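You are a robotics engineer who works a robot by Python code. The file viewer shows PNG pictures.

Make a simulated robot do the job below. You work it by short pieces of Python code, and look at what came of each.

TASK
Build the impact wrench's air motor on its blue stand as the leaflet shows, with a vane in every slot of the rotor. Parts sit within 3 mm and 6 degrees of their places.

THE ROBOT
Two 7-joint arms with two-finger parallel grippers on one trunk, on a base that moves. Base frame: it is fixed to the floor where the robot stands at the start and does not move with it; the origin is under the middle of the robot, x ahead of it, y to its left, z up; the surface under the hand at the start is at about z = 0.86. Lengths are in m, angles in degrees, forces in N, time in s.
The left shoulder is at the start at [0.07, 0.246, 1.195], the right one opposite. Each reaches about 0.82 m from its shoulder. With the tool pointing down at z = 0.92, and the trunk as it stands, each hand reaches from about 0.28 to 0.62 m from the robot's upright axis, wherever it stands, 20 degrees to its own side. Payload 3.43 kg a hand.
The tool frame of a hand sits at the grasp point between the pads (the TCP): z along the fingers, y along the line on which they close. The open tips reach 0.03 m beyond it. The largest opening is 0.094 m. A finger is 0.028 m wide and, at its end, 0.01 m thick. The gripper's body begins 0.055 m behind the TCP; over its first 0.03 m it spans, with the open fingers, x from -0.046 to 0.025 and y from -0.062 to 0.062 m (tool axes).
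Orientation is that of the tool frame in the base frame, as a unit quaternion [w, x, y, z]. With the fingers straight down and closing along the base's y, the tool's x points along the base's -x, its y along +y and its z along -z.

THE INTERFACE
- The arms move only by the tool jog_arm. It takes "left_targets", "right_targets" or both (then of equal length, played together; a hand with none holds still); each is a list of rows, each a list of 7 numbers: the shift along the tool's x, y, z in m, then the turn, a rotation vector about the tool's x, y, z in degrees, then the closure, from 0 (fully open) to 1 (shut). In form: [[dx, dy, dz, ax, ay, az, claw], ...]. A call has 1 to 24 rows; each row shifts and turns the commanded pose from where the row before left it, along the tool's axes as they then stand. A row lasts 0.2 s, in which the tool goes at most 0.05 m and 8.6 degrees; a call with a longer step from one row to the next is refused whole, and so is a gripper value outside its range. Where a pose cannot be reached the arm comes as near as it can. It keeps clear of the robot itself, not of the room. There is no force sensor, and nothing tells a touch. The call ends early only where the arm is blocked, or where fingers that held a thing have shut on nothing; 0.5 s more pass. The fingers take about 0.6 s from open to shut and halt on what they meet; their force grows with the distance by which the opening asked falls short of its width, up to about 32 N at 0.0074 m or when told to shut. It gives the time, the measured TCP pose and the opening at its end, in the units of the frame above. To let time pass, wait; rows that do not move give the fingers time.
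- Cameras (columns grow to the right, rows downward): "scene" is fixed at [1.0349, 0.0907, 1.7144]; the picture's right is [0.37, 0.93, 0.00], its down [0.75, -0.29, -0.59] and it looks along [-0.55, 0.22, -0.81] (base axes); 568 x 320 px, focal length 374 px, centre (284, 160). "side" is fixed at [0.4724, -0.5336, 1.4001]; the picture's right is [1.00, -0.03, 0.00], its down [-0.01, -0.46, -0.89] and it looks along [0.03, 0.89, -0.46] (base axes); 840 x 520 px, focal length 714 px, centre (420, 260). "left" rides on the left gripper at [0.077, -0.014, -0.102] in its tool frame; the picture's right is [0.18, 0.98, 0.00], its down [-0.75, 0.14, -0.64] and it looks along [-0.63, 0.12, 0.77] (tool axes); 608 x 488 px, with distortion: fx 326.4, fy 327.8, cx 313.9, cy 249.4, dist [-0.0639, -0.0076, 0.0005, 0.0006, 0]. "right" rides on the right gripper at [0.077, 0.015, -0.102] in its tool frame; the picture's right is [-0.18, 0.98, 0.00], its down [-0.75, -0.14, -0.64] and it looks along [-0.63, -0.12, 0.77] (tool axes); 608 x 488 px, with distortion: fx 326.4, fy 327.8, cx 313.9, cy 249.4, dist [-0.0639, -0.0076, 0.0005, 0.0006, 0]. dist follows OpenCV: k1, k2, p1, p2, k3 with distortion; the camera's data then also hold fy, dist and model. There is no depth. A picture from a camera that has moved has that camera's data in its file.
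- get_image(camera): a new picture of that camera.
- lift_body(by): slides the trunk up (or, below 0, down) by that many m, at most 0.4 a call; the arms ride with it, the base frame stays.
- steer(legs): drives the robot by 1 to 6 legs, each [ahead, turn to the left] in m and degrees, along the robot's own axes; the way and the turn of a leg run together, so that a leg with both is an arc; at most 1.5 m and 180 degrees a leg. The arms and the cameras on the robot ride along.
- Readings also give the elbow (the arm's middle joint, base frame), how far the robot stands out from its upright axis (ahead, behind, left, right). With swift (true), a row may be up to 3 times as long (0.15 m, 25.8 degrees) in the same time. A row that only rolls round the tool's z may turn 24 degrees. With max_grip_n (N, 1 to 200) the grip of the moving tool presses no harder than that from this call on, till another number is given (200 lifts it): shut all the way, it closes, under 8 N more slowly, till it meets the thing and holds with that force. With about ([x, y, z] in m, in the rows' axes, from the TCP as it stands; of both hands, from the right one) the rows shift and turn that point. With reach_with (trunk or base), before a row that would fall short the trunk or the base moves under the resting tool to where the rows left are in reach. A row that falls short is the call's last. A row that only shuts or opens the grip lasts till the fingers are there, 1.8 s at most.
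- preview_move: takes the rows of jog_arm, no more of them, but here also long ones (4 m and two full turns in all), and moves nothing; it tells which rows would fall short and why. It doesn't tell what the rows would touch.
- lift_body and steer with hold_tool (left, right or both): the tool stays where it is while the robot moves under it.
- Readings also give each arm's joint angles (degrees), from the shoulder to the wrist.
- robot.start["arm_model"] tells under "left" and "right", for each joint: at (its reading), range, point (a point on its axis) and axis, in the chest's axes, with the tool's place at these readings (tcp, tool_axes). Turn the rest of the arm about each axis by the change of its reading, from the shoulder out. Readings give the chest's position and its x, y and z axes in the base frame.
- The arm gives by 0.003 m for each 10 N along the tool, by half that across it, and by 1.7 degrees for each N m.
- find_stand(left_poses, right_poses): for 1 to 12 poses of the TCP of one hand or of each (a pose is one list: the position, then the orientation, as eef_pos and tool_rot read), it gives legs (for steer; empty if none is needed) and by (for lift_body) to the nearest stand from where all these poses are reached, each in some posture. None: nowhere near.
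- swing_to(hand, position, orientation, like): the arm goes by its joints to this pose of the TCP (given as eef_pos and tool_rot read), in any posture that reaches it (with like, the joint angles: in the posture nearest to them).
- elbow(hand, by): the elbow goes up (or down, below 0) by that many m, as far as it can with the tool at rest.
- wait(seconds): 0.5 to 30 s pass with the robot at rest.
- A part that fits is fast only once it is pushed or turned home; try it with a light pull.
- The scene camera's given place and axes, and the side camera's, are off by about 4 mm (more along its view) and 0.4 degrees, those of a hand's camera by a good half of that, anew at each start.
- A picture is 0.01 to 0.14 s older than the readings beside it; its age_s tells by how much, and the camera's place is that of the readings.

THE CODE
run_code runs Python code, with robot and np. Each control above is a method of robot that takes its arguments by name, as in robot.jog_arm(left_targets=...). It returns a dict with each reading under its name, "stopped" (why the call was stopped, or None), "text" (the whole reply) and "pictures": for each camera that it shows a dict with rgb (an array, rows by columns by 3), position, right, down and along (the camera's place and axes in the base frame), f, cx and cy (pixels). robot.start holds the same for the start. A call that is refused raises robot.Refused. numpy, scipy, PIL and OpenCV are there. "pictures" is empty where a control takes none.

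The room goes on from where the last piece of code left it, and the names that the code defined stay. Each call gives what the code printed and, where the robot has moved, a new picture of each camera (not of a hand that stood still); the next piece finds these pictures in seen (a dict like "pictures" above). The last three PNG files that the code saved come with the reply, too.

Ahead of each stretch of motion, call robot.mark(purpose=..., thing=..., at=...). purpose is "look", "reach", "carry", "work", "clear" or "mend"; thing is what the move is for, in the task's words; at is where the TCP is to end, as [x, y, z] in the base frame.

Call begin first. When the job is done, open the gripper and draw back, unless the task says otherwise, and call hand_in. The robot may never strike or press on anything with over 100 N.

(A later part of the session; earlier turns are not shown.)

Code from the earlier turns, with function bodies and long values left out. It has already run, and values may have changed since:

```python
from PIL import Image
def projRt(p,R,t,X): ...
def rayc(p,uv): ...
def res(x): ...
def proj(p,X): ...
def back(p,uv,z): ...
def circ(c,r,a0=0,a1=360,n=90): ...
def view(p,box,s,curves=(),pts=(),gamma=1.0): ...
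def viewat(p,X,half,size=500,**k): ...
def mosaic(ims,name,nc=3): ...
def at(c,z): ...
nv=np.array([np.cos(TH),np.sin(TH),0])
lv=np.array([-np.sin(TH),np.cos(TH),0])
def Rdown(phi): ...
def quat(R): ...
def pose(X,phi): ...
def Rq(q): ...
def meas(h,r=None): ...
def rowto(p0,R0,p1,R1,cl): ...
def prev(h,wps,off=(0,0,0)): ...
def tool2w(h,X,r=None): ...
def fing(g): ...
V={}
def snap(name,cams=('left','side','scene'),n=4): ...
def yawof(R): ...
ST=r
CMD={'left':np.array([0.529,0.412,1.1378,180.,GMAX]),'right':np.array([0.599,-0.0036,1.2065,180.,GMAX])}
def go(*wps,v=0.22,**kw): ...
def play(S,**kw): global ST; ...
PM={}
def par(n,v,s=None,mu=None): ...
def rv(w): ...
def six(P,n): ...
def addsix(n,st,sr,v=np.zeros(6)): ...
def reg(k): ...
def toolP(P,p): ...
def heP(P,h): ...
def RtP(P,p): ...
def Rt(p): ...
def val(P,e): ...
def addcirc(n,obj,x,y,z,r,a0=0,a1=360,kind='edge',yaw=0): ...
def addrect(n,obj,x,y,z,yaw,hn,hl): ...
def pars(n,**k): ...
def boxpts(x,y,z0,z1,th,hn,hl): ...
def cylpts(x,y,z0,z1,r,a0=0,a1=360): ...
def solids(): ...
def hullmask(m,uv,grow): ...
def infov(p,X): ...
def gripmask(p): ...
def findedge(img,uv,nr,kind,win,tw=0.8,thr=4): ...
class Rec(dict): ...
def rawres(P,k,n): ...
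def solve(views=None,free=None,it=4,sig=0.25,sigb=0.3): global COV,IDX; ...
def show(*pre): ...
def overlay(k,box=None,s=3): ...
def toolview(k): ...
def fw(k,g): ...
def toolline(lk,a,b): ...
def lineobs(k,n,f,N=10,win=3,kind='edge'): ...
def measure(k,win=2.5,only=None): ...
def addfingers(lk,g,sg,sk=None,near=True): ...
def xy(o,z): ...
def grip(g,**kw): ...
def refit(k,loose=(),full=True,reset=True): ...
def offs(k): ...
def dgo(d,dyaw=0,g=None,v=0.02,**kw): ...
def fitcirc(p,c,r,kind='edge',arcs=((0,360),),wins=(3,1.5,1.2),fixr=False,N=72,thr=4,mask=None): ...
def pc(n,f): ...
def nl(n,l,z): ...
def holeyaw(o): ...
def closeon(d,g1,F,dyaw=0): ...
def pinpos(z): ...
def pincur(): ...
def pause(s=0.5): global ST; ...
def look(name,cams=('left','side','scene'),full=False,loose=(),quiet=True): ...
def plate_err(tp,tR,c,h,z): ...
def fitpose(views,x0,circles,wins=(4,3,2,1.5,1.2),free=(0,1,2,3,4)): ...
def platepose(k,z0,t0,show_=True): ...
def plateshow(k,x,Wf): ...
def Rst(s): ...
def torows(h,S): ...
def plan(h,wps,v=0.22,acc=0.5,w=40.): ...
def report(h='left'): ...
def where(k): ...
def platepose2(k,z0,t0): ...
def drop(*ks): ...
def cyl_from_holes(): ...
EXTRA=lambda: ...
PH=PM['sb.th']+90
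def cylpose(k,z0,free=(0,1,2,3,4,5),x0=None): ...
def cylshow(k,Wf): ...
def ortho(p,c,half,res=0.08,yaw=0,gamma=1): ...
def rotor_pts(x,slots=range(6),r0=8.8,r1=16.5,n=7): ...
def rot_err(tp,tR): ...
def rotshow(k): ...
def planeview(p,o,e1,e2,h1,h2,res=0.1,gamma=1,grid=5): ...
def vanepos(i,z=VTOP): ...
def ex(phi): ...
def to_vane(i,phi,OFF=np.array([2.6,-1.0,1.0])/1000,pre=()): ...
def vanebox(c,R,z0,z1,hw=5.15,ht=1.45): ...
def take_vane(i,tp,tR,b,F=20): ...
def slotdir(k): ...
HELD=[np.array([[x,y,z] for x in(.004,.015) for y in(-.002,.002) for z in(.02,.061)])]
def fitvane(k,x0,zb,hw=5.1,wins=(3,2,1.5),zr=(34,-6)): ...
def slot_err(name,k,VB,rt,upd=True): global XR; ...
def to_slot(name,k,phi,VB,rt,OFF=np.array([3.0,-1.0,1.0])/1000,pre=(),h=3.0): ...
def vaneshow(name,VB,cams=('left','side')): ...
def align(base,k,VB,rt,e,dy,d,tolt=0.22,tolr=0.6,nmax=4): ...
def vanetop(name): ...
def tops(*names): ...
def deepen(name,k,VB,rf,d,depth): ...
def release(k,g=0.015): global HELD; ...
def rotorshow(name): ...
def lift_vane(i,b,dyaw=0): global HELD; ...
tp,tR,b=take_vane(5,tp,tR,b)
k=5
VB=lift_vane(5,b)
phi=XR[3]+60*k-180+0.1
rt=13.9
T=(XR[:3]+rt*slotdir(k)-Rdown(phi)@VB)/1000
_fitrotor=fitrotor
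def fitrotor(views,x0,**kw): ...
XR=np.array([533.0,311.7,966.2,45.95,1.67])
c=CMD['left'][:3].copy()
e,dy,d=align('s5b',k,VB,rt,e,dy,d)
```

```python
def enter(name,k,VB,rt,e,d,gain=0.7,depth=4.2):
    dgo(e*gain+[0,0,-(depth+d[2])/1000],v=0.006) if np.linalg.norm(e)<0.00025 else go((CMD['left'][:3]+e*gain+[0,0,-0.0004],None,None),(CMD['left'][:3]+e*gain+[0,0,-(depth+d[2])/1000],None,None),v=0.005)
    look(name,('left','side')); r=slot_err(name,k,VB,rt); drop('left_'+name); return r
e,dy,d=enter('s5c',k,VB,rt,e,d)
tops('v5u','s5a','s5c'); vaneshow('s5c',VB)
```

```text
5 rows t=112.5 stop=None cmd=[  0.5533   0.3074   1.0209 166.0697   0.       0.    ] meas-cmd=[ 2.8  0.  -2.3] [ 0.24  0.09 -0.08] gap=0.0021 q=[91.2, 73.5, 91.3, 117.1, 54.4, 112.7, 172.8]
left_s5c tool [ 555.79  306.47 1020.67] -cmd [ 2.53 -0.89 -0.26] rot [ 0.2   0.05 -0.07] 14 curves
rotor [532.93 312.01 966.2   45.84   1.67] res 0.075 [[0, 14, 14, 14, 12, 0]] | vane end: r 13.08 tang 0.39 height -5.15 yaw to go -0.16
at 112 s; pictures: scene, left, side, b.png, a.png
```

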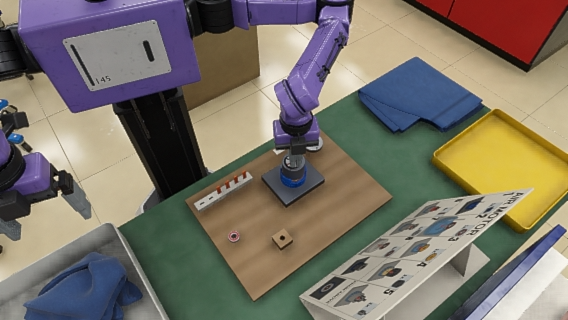

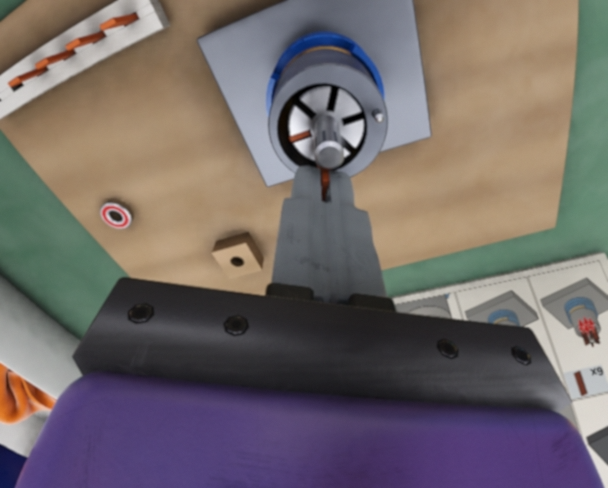

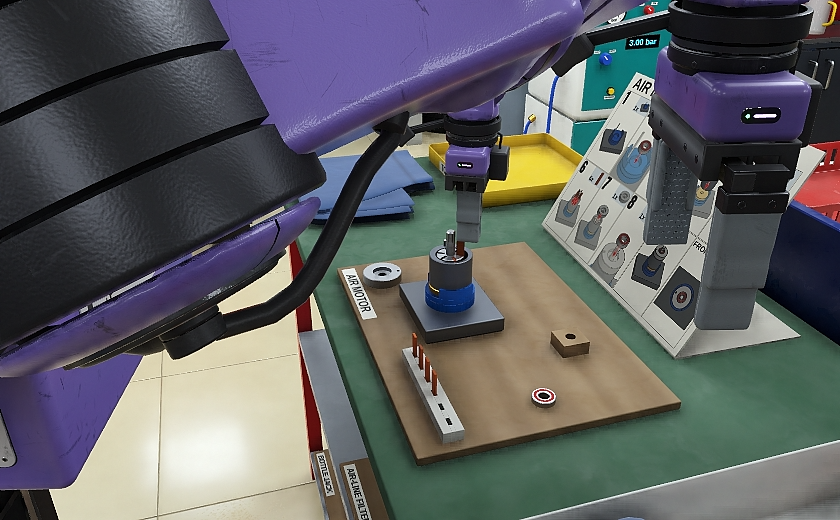

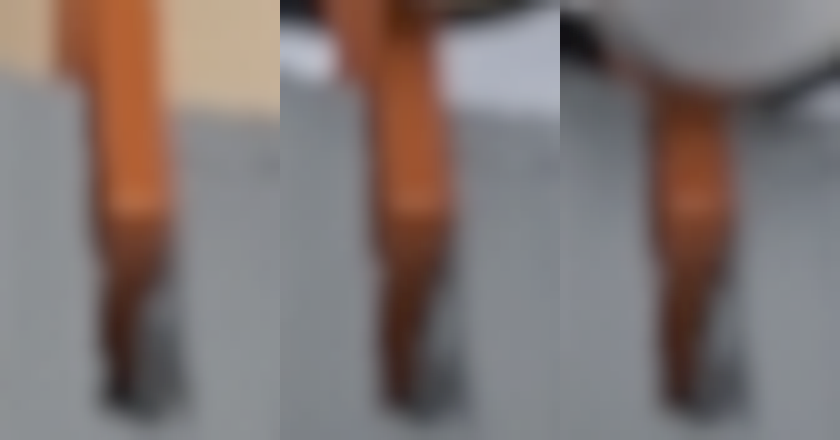

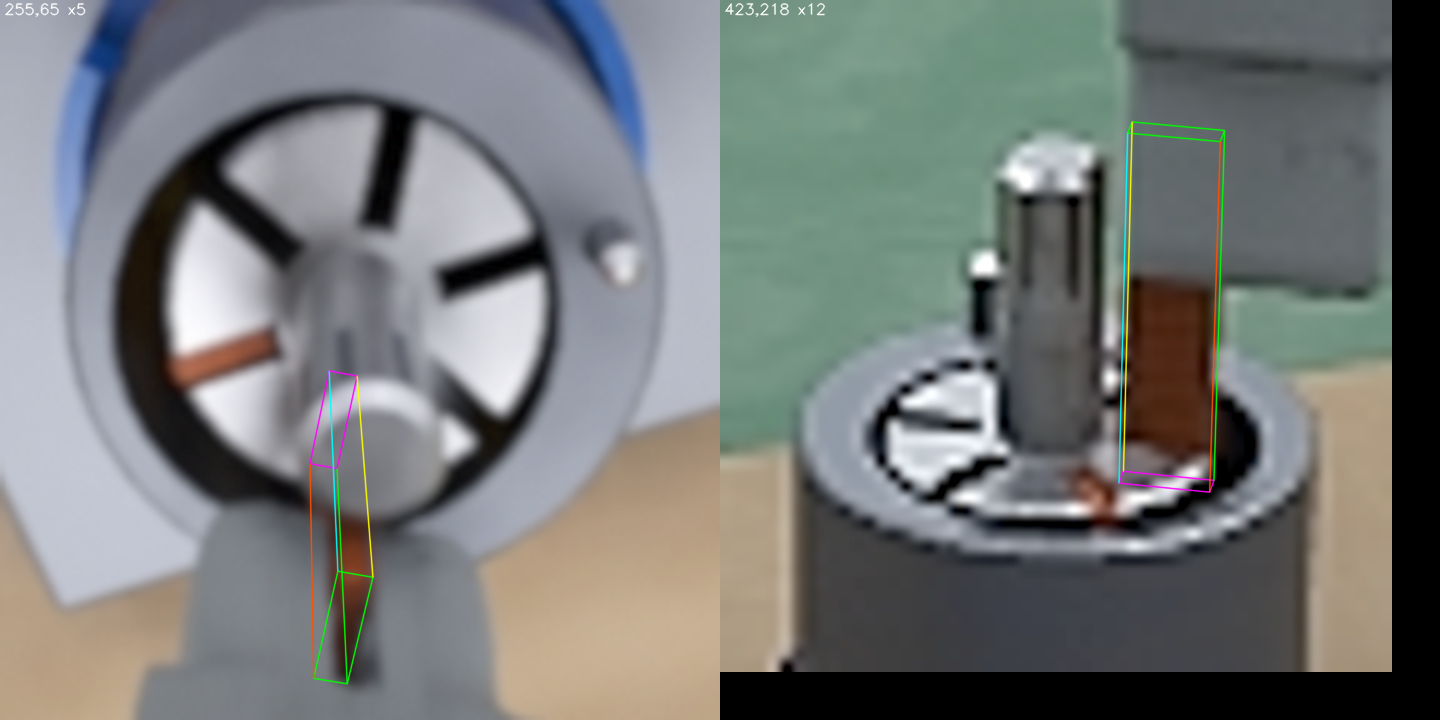

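```python
e,dy,d=deepen('s5d',k,VB,13.5,d,26.5)
assert -28.6<d[2]<-24.5
c=release(k)
phi=PM['rk.th']+90
tp,tR,b=to_vane(4,phi,OFF=np.array([2.0,-0.8,1.2])/1000,pre=[(c+0.014*slotdir(k)+[0,0,0.018],None,0.015,0.008,0.05),(c+0.02*slotdir(k)-0.035*lv+[0,0,0.045],CMD['left'][3]-22,0.02,0.02,0.15)])
rotorshow('v4h')
```

```text
8 rows t=114.5 stop=None cmd=[  0.5536   0.307    0.9996 166.0697   0.       0.    ] meas-cmd=[ 3.5 -1.5  0.5] [ 0.24  0.09 -0.21] gap=0.0021 q=[78.2, 73.2, 102.2, 117.2, 50.1, 113.1, 172.5]
left_s5d tool [ 555.61  306.13 1000.53] -cmd [ 2.   -0.86  0.96] rot [ 0.18 -0.03 -0.1 ] 14 curves
rotor [532.91 312.12 966.2   45.79   1.7 ] res 0.088 [[0, 14, 14, 14, 6, 0]] | vane end: r 13.10 tang -0.07 height -25.30 yaw to go -0.18
1 rows t=115.1 stop=None cmd=[  0.5536   0.307    0.9996 166.0697   0.015    0.    ] meas-cmd=[ 3.7 -1.4  0.1] [ 0.24  0.09 -0.21] gap=0.0152 q=[78.2, 73.1, 102.2, 117.1, 50.1, 113.1, 172.4]
17 rows t=119.0 stop=None cmd=[  0.5038   0.1109   0.9503 105.3602   0.024    0.    ] meas-cmd=[-0.5  1.2  1. ] [0.07 0.09 0.08] gap=0.0243 q=[77.3, 45.4, 93.1, 122.9, 44.2, 109.3, 147.5]
left_v4h tool [504.05 111.41 951.5 ] -cmd [0.26 0.54 1.2 ] rot [-0.05  0.11  0.08] 6 curves
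vane top in tool [ 7.8746  1.3437 35.998 ]
at 119 s; pictures: scene, left, side, a.png
```

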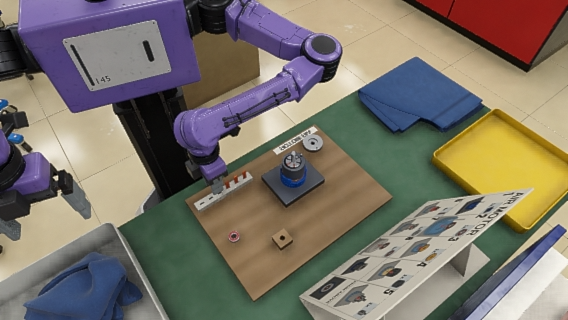

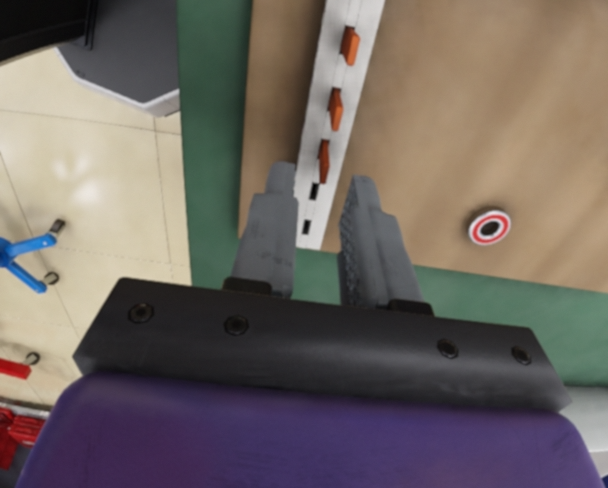

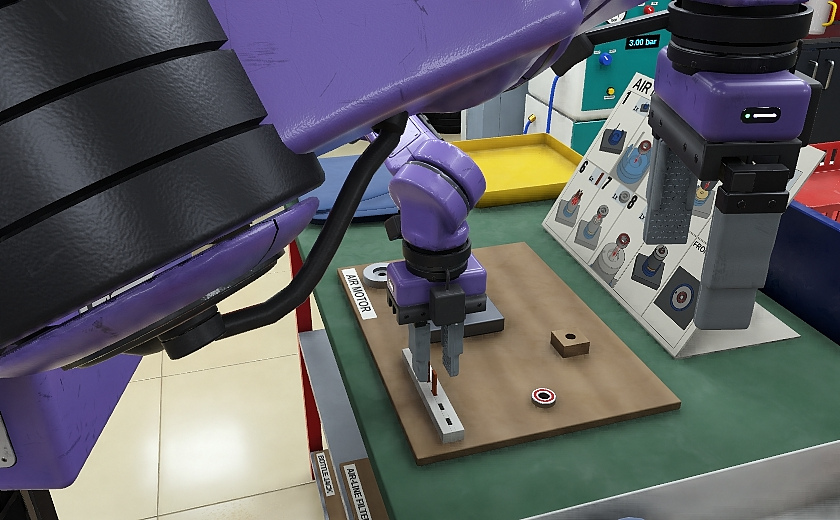

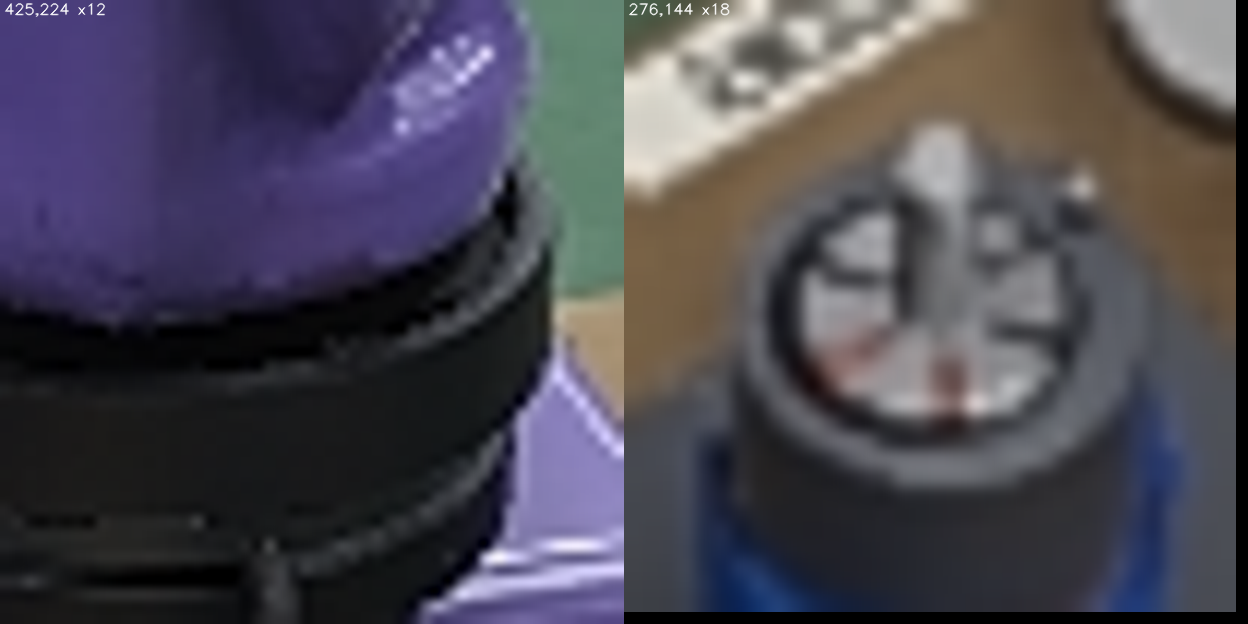

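```python
tp,tR,b=take_vane(4,tp,tR,b*[1,1,1])
k=3; robot.mark(purpose='carry',thing='vane',at=(XR[:3]/1000+slotdir(k)*0.023+[0,0,0.033]).tolist())
VB=lift_vane(4,b,-8)
assert abs(VB[1])<0.3 and abs(VB[0]-b[0])<1.0 and 0.001<ST['left_finger_gap']<0.003
phi=XR[3]+60*k-180+0.1; rt=13.9
e,dy,d=to_slot('s3a',k,phi,VB,rt,OFF=np.array([2.0,-0.8,1.0])/1000,h=2.5)
vaneshow('s3a',VB)
```

```text
4 rows t=120.2 stop=None cmd=[  0.5055   0.1095   0.9323 105.3602   0.017    0.    ] meas-cmd=[-1.5 -1.3  0.7] [0.07 0.09 0.08] gap=0.0169 q=[75.5, 44.6, 91.9, 121.8, 42.7, 107.4, 148.5]
left_v4d tool [504.52 108.52 933.62] -cmd [-1.02 -0.93  1.32] rot [-0.03  0.16  0.11] 5 curves
vane top in tool [10.7702  1.6416 18.1211]
2 rows t=121.6 stop=None cmd=[  0.5068   0.1109   0.9323 105.3602   0.       0.    ] meas-cmd=[-0.8 -0.8  0. ] [0.07 0.09 0.17] gap=0.0021 q=[75.5, 44.7, 91.9, 121.4, 42.9, 107.3, 148.1]
left_v4g tool [506.63 110.15 933.22] -cmd [-0.2  -0.77  0.92] rot [-0.09  0.21  0.13] 5 curves
vane top in tool [ 9.7783 -0.8079 17.7154] gap 0.0021
9 rows t=123.9 stop=None cmd=[ 0.5318  0.1333  1.0073 97.3602  0.      0.    ] meas-cmd=[ 1.7 -2.3  1.3] [-0.16 -0.01 -0.07] gap=0.0021 q=[85.9, 47.5, 94.8, 119.2, 51.2, 113.6, 131.5]
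left_v4u tool [ 533.25  131.13 1008.73] -cmd [ 1.43 -2.18  1.43] rot [-0.2   0.1  -0.04] 6 curves
vane end in tool x,y,half thick [ 9.85 -0.09  1.39] res 0.04 21
17 rows t=128.0 stop=None cmd=[ 0.5144  0.2958  1.0284 45.8905  0.      0.    ] meas-cmd=[ 3.6 -0.2 -0.7] [-0.04  0.11  0.16] gap=0.0021 q=[98.4, 78.4, 85.3, 126.1, 56.9, 112.2, 57.1]
left_s3a tool [ 516.44  295.87 1028.72] -cmd [2.01 0.05 0.3 ] rot [-0.11  0.15  0.18] 17 curves
rotor [532.64 311.82 966.2   45.74   1.69] res 0.097 [[14, 14, 12, 0, 0, 14]] | vane end: r 13.08 tang -0.64 height 1.77 yaw to go -0.33
at 128 s; pictures: scene, left, side, a.png
```

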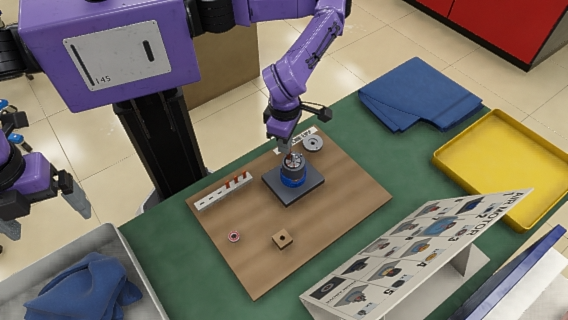

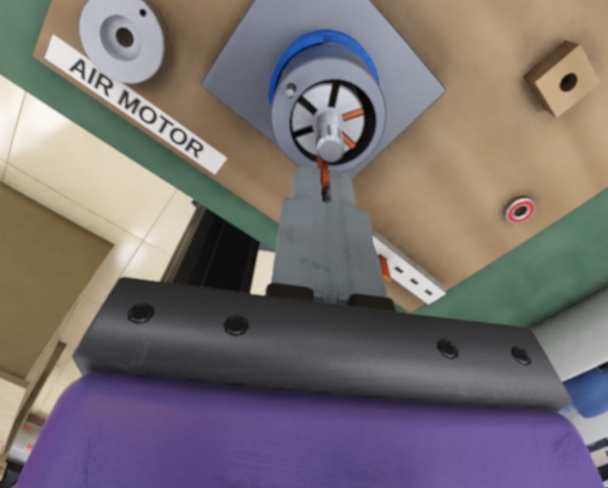

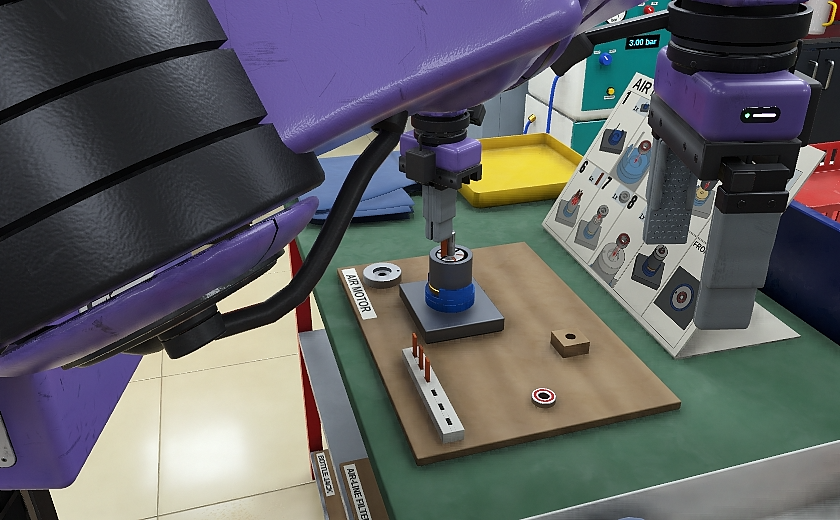

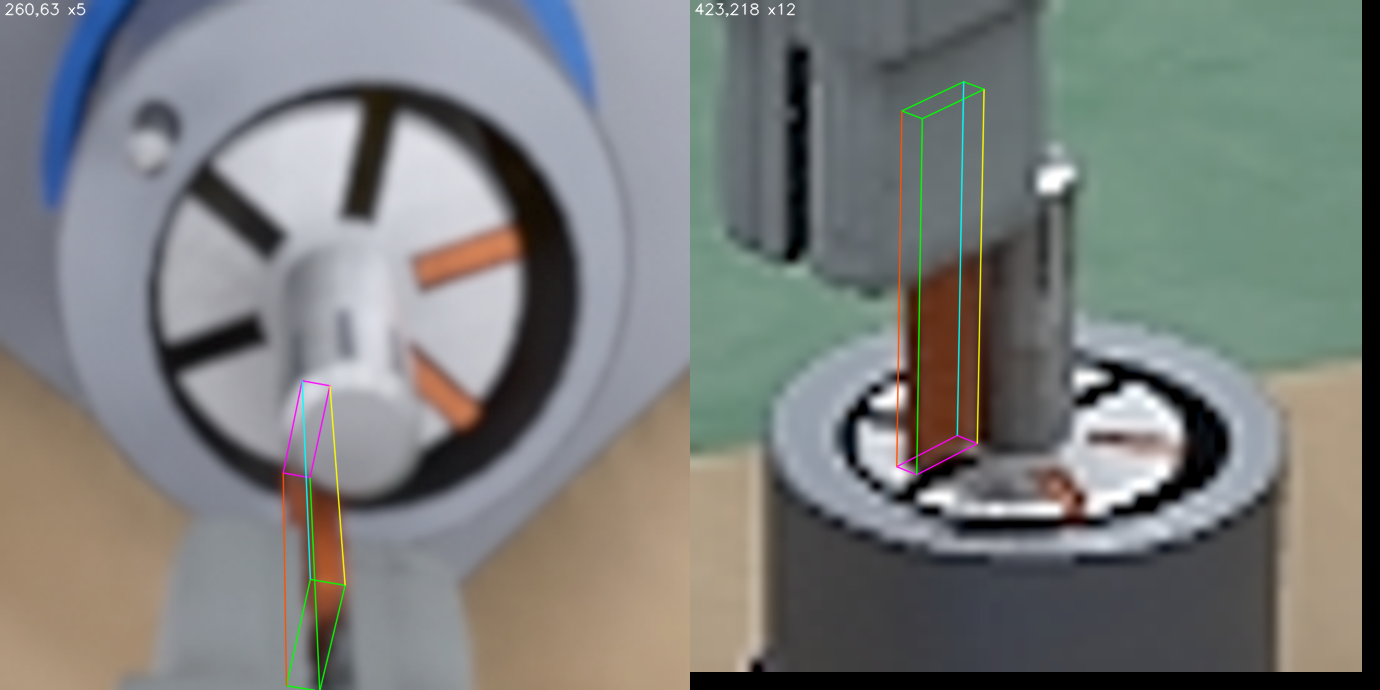

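```python
def align(base,k,VB,rt,e,dy,d,tolt=0.36,tolr=0.6,nmax=2):
    for j in range(nmax):
        if abs(d[1])<tolt and abs(d[0]-rt)<tolr and d[2]<2.6: break
        dgo(e*0.85+[0,0,-max(0,d[2]-1.6)/1000],dy if abs(dy)>0.3 else 0,v=0.008)
        nm=f'{base}{len(V)}'; look(nm,('left',)); e,dy,d=slot_err(nm,k,VB,rt); drop('left_'+nm)
    return e,dy,d
e,dy,d=align('s3b',k,VB,rt,e,dy,d)
assert abs(d[1])<0.55 and d[0]>13.0
e,dy,d=enter('s3c',k,VB,rt,e,d,gain=0.5)
tops('v4u','s3a','s3c'); vaneshow('s3c',VB)
```

```text
2 rows t=128.5 stop=None cmd=[ 0.5143  0.2949  1.0282 45.5608  0.      0.    ] meas-cmd=[ 2.4  1.  -1.3] [-0.04  0.11 -0.02] gap=0.0021 q=[98.4, 78.3, 85.3, 126.1, 56.9, 112.1, 56.9]
left_s3b151 tool [ 516.27  294.89 1028.53] -cmd [ 1.94 -0.05  0.28] rot [-0.04  0.13  0.06] 18 curves
rotor [532.67 311.67 966.2   45.67   1.7 ] res 0.112 [[14, 14, 12, 0, 2, 14]] | vane end: r 13.74 tang -0.16 height 1.59 yaw to go 0.05
5 rows t=129.8 stop=None cmd=[ 0.5143  0.2948  1.0225 45.5608  0.      0.    ] meas-cmd=[ 1.4  0.5 -0.1] [-0.04  0.11 -0.02] gap=0.0021 q=[97.9, 78.5, 84.9, 126.3, 56.8, 111.1, 57.4]
left_s3c tool [ 515.71  294.75 1023.03] -cmd [ 1.38 -0.08  0.58] rot [-0.06  0.12  0.01] 18 curves
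rotor [532.65 311.65 966.2   45.65   1.71] res 0.1 [[14, 14, 12, 0, 0, 14]] | vane end: r 14.21 tang -0.42 height -3.90 yaw to go 0.08
at 130 s; pictures: scene, left, side, b.png, a.png
```

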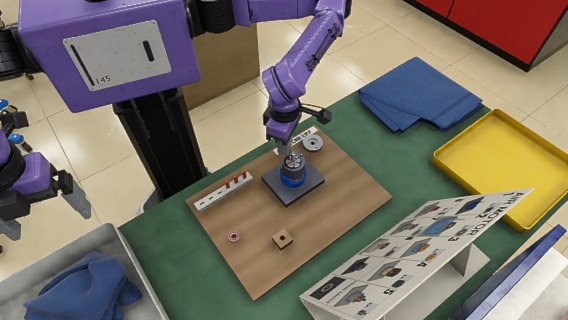

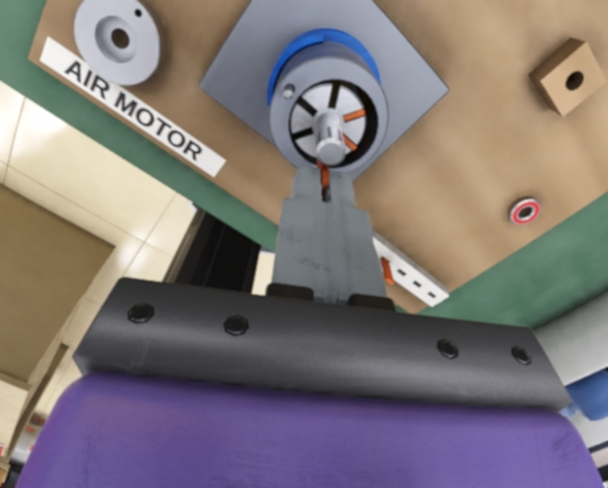

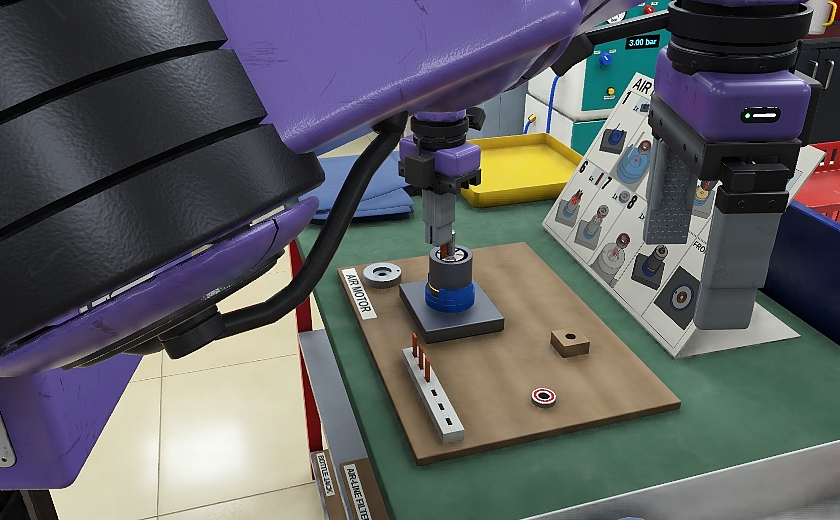

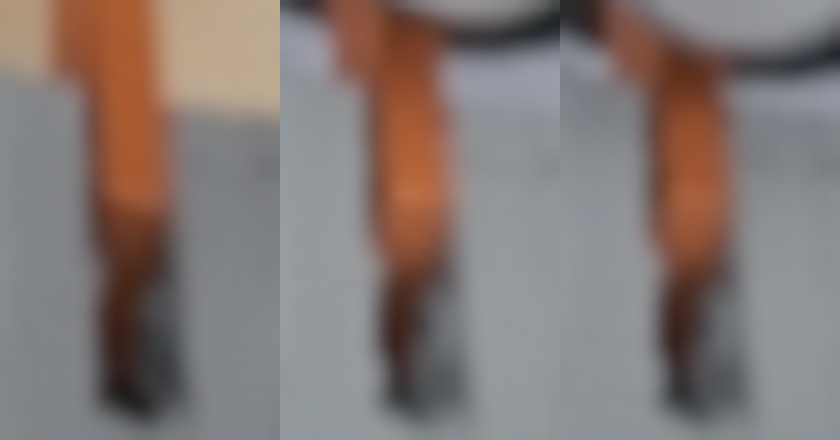

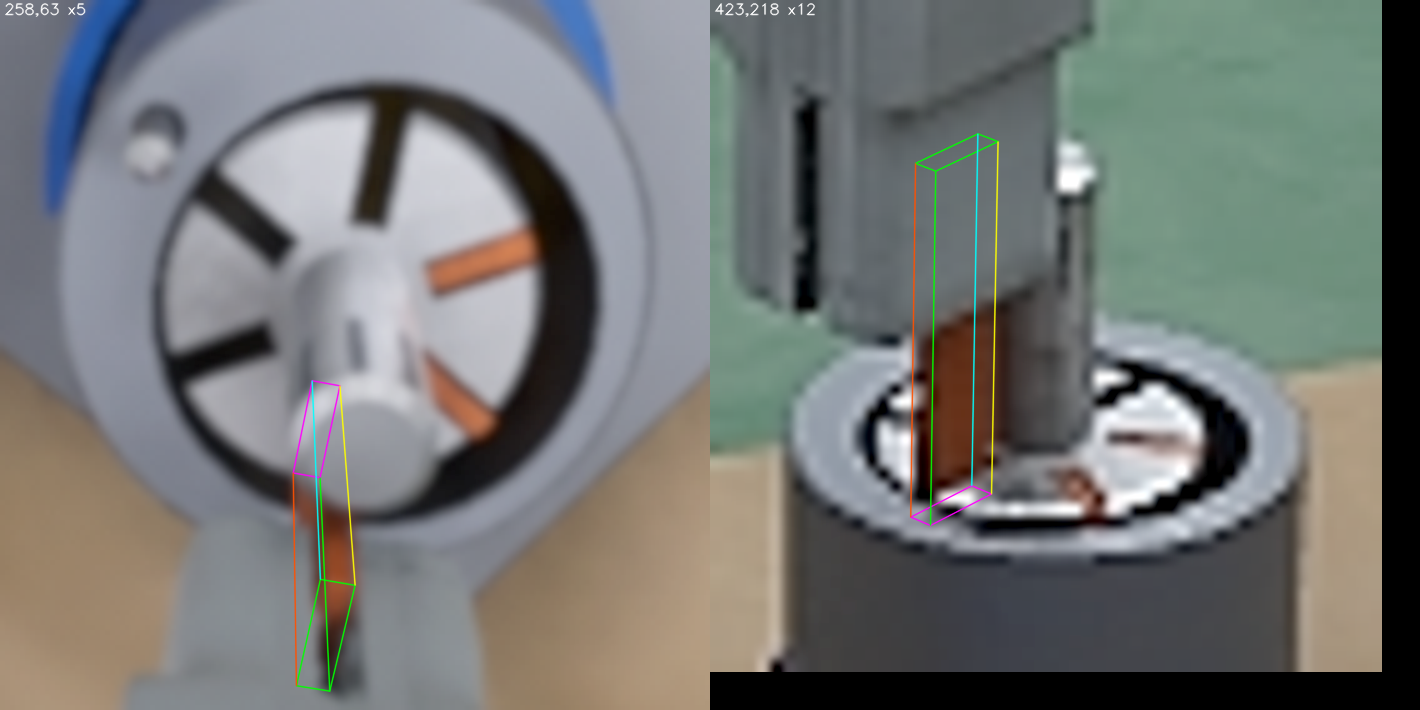

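```python
e,dy,d=deepen('s3d',k,VB,13.6,d,27.5)
assert -29.8<d[2]<-25
c=release(k)
phi=PM['rk.th']-90
tp,tR,b=to_vane(1,phi,OFF=np.array([0.8,-0.5,1.0])/1000,pre=[(c+0.014*slotdir(k)+[0,0,0.016],None,0.015,0.006,0.05)])
cur=sum([vanebox(vanepos(i),Rdown(phi),0,29.5) for i in(1,2,3)],[])
mosaic([viewat(V['left_v1h'],vanepos(1,905),0.025,600,curves=cur),viewat(V['scene_v1h'],XR[:3]/1000,0.04,600)],'a.png')
```

```text
9 rows t=132.1 stop=None cmd=[ 0.515   0.2951  0.9989 45.5608  0.      0.    ] meas-cmd=[ 1.8  0.7 -1. ] [-0.04  0.11 -0.02] gap=0.0021 q=[95.5, 78.3, 83.1, 126.1, 56.1, 106.8, 59.4]
left_s3d tool [517.02 295.19 999.4 ] -cmd [2.06 0.13 0.54] rot [-0.07  0.15  0.02] 17 curves
rotor [532.79 311.73 966.2   45.77   1.75] res 0.081 [[14, 14, 2, 0, 0, 14]] | vane end: r 13.17 tang 0.11 height -27.54 yaw to go 0.19
1 rows t=132.6 stop=None cmd=[ 0.515   0.2951  0.9989 45.5608  0.015   0.    ] meas-cmd=[ 2.   0.9 -1.3] [-0.04  0.11 -0.02] gap=0.0154 q=[95.5, 78.3, 83.1, 126.1, 56.1, 106.8, 59.4]
25 rows t=138.5 stop=None cmd=[  0.4792   0.2044   0.9505 -74.6472   0.024    0.    ] meas-cmd=[-0.7  0.8 -0.5] [0.39 0.13 0.17] gap=0.0243 q=[94.6, 65.7, 74.5, 133.2, 54.1, 96.9, -35.9]
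left_v1h tool [479.52 204.34 949.67] -cmd [ 0.36 -0.06 -0.83] rot [0.41 0.17 0.21] 8 curves
vane top in tool [10.5429 -0.3327 34.0873]
at 139 s; pictures: scene, left, side, a.png
```

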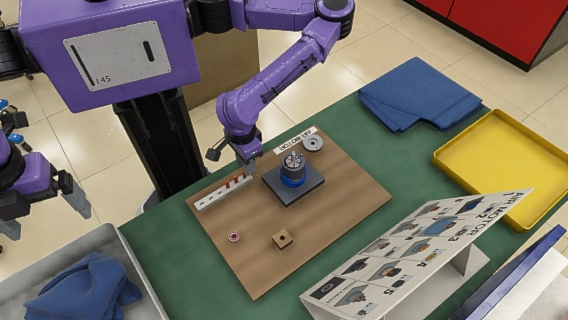

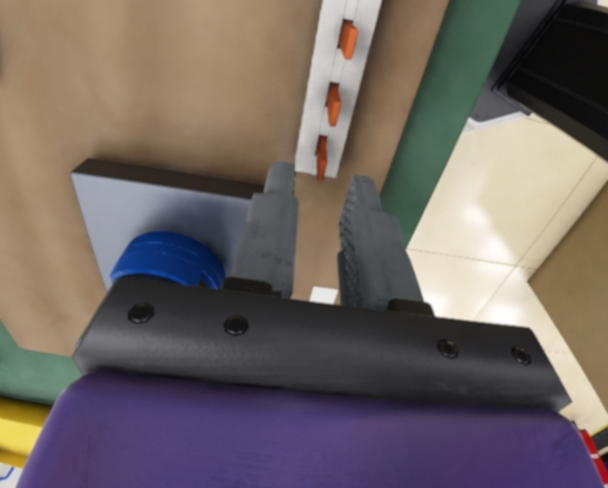

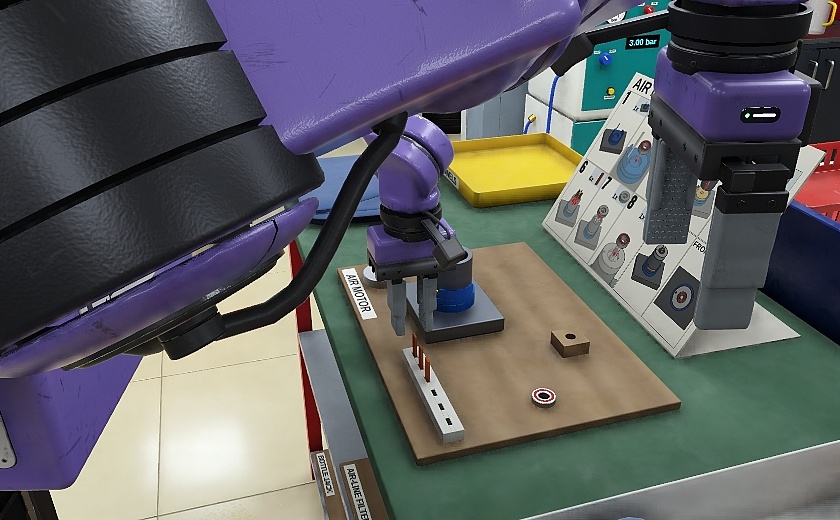

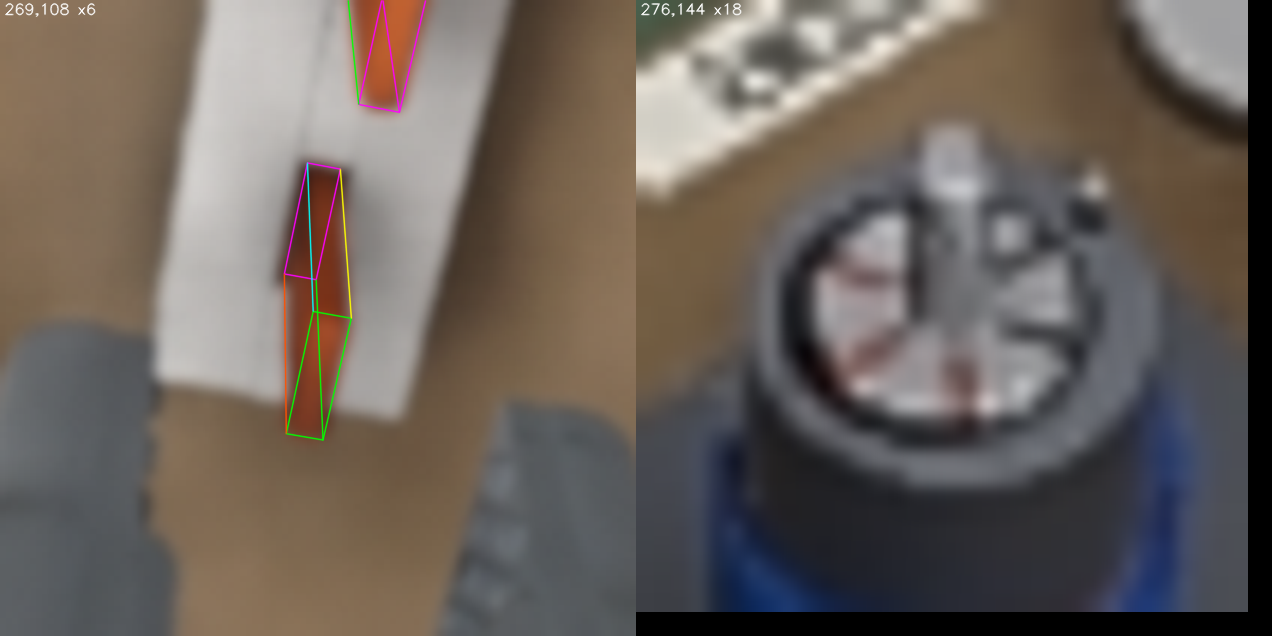

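```python
def windows(name):
    p=V['left_'+name]; x,r,n=fitrotor([p],XR,zt=32.5); m=gripmask(p); hullmask(m,proj(p,cylpts(x[0],x[1],x[2],x[2]+33,6)),3); hullmask(m,proj(p,np.vstack([circ(pinpos(z),.002) for z in(.966,.977)])),3)
    f=fitcirc(p,x[:3]+[1.9,-2.2,0.1],21.7,'dark',arcs=((PH+50,PH+320),),mask=m); o=f['c']-x[:3]; o[2]=0
    out=[round(float(o@slotdir(k)+np.sqrt(f['r']**2-o@o+(o@slotdir(k))**2)),2) for k in range(6)]
    inn=[]
    for k in range(6):
        X=np.array([x[:3]+8*slotdir(k)])/1000; uv=proj(p,X); nr=proj(p,X+1e-3*slotdir(k))-uv; s=np.linalg.norm(nr); dd,g=findedge(np.repeat(p['f32'][...,2:3],3,-1),uv,nr/s,'bright',2.5); inn.append(round(8+float(dd[0])/s,2) if g[0] and not m[int(uv[0,1]),int(uv[0,0])] else None)
    print(name,'bore off n,l',round(o@nv,2),round(o@lv,2),'r',round(f['r'],2),'outer',out,'inner',inn)
for nme in('s4a','s5a','s3a','s3c'): windows(nme)
tp,tR,b=take_vane(1,tp,tR,b)
k=2; robot.mark(purpose='carry',thing='vane',at=(XR[:3]/1000+slotdir(k)*0.023+[0,0,0.033]).tolist())
VB=lift_vane(1,b,8)
Image.fromarray(planeview(V['left_s3c'],[532.65,311.65,966.0],slotdir(5),np.cross([0,0,1],slotdir(5)),26,14,res=0.05,grid=1)).save('b.png')
```

```text
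s4a bore off n,l 0.84 -2.58 r 21.65 outer [20.9, 19.04, 19.57, 22.08, 24.23, 23.57] inner [None, np.float64(8.12), None, None, None, None]
s5a bore off n,l 0.86 -2.49 r 21.62 outer [20.95, 19.11, 19.57, 21.98, 24.1, 23.53] inner [None, None, np.float64(8.2), None, None, None]
s3a bore off n,l 0.92 -2.68 r 21.65 outer [20.9, 18.94, 19.45, 22.04, 24.32, 23.68] inner [None, np.float64(8.08), None, None, None, None]
s3c bore off n,l 0.93 -2.67 r 21.59 outer [20.87, 18.9, 19.39, 21.97, 24.25, 23.64] inner [None, None, None, None, None, np.float64(7.97)]
4 rows t=139.9 stop=None cmd=[  0.4797   0.2038   0.9344 -74.6472   0.017    0.    ] meas-cmd=[ 1.5 -1.5 -1.8] [ 0.3  0.2 -0.4] gap=0.0169 q=[92.8, 64.5, 73.3, 132.0, 52.9, 94.5, -35.1]
left_v1d tool [481.68 202.93 932.81] -cmd [ 2.02 -0.86 -1.6 ] rot [ 0.43  0.23 -0.29] 6 curves
vane top in tool [ 8.4993  1.2972 17.239 ]
2 rows t=141.3 stop=None cmd=[  0.4781   0.2046   0.9344 -74.6472   0.       0.    ] meas-cmd=[ 2.  -0.2 -1. ] [ 0.18 -0.14 -0.24] gap=0.0022 q=[92.9, 65.1, 73.2, 132.6, 52.7, 94.4, -35.0]
left_v1g tool [479.94 203.94 933.91] -cmd [ 1.85 -0.67 -0.51] rot [ 0.32  0.09 -0.26] 6 curves
vane top in tool [ 9.8955 -0.0767 18.3566] gap 0.0022
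9 rows t=143.7 stop=None cmd=[  0.5031   0.227    1.0094 -66.6472   0.       0.    ] meas-cmd=[0.6 1.  0.3] [-0.32 -0.07 -0.35] gap=0.0022 q=[100.4, 68.6, 80.0, 129.5, 59.5, 105.5, -39.6]
left_v1u tool [ 504.8  227.4 1009.9] -cmd [1.73 0.4  0.48] rot [-0.14 -0.07 -0.25] 9 curves
vane end in tool x,y,half thick [ 9.85 -0.3   1.64] res 0.22 21
at 144 s; pictures: scene, left, side, a.png, b.png
```

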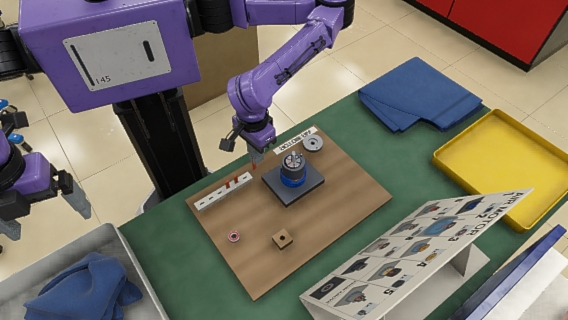

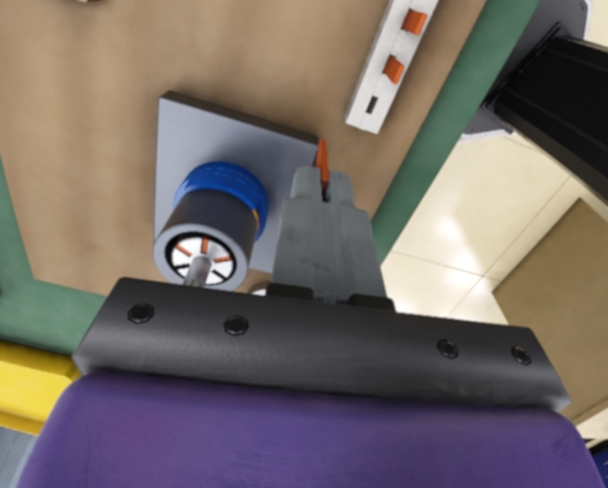

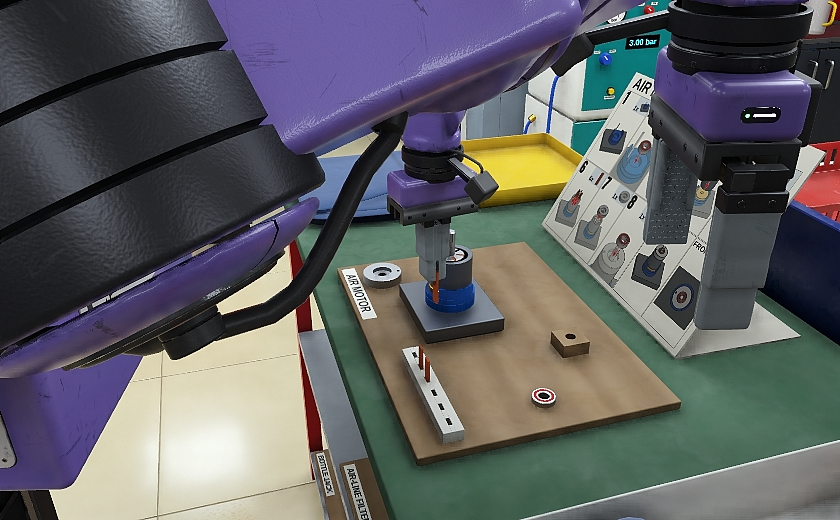

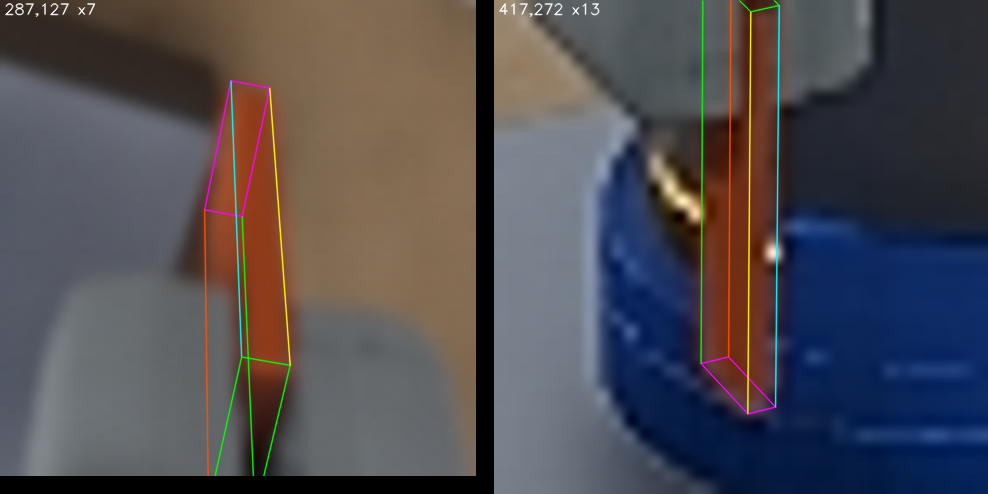

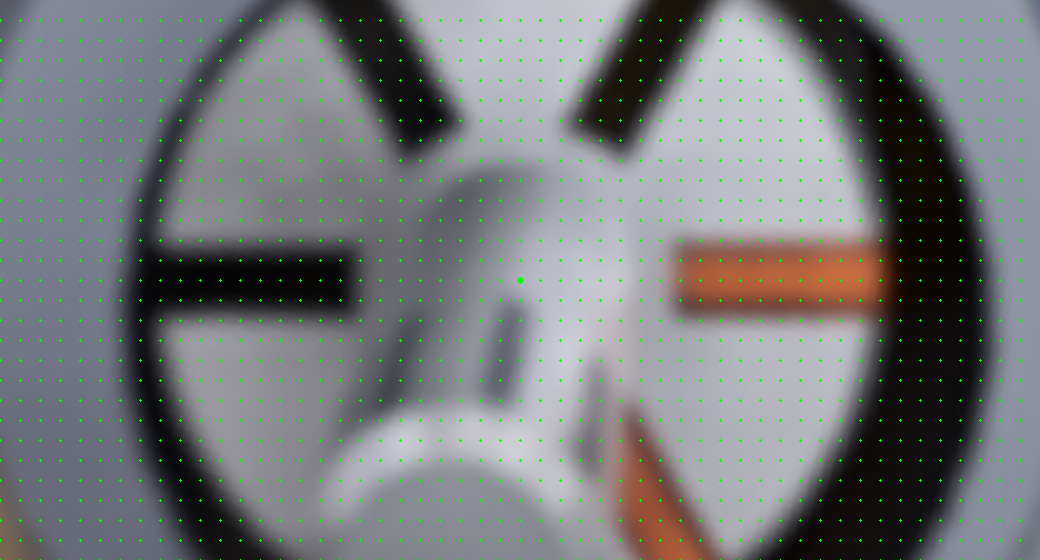

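```python
VB[1]=-0.03; XR=np.array([532.9,311.8,966.2,45.75,1.69])
phi=XR[3]+60*k-180+0.1; rt=13.7
e,dy,d=to_slot('s2a',k,phi,VB,rt,OFF=np.array([1.8,0,0.4])/1000,h=2.8,pre=[(nl(556,125,1.07),phi-20,0,0.025,0.18)])
e,dy,d=align('s2b',k,VB,rt,e,dy,d,tolr=0.4)
vaneshow('s2a',VB)
```

```text
17 rows t=147.4 stop=None cmd=[  0.5083   0.3176   1.03   -14.15     0.       0.    ] meas-cmd=[2.3 0.4 0.1] [ 0.11 -0.01  0.01] gap=0.0022 q=[105.0, 82.4, 79.1, 126.5, 57.1, 112.5, -6.8]
left_s2a tool [ 510.03  317.43 1030.92] -cmd [ 1.77 -0.12  0.97] rot [0.23 0.05 0.05] 17 curves
rotor [532.58 311.71 966.2   45.98   1.82] res 0.232 [[14, 12, 0, 2, 14, 14]] | vane end: r 13.52 tang -0.33 height 3.35 yaw to go 0.08
2 rows t=148.4 stop=None cmd=[  0.508    0.3173   1.0282 -14.15     0.       0.    ] meas-cmd=[ 1.8  1.1 -0.6] [ 0.11 -0.01  0.01] gap=0.0022 q=[104.8, 82.5, 78.9, 126.7, 57.0, 112.0, -6.5]
left_s2b168 tool [ 509.47  317.07 1028.68] -cmd [ 1.42 -0.24  0.47] rot [0.16 0.05 0.04] 17 curves
rotor [532.66 311.83 966.2   46.05   1.83] res 0.222 [[14, 12, 0, 2, 14, 14]] | vane end: r 14.02 tang 0.34 height 1.11 yaw to go 0.16
at 148 s; pictures: scene, left, side, a.png
```

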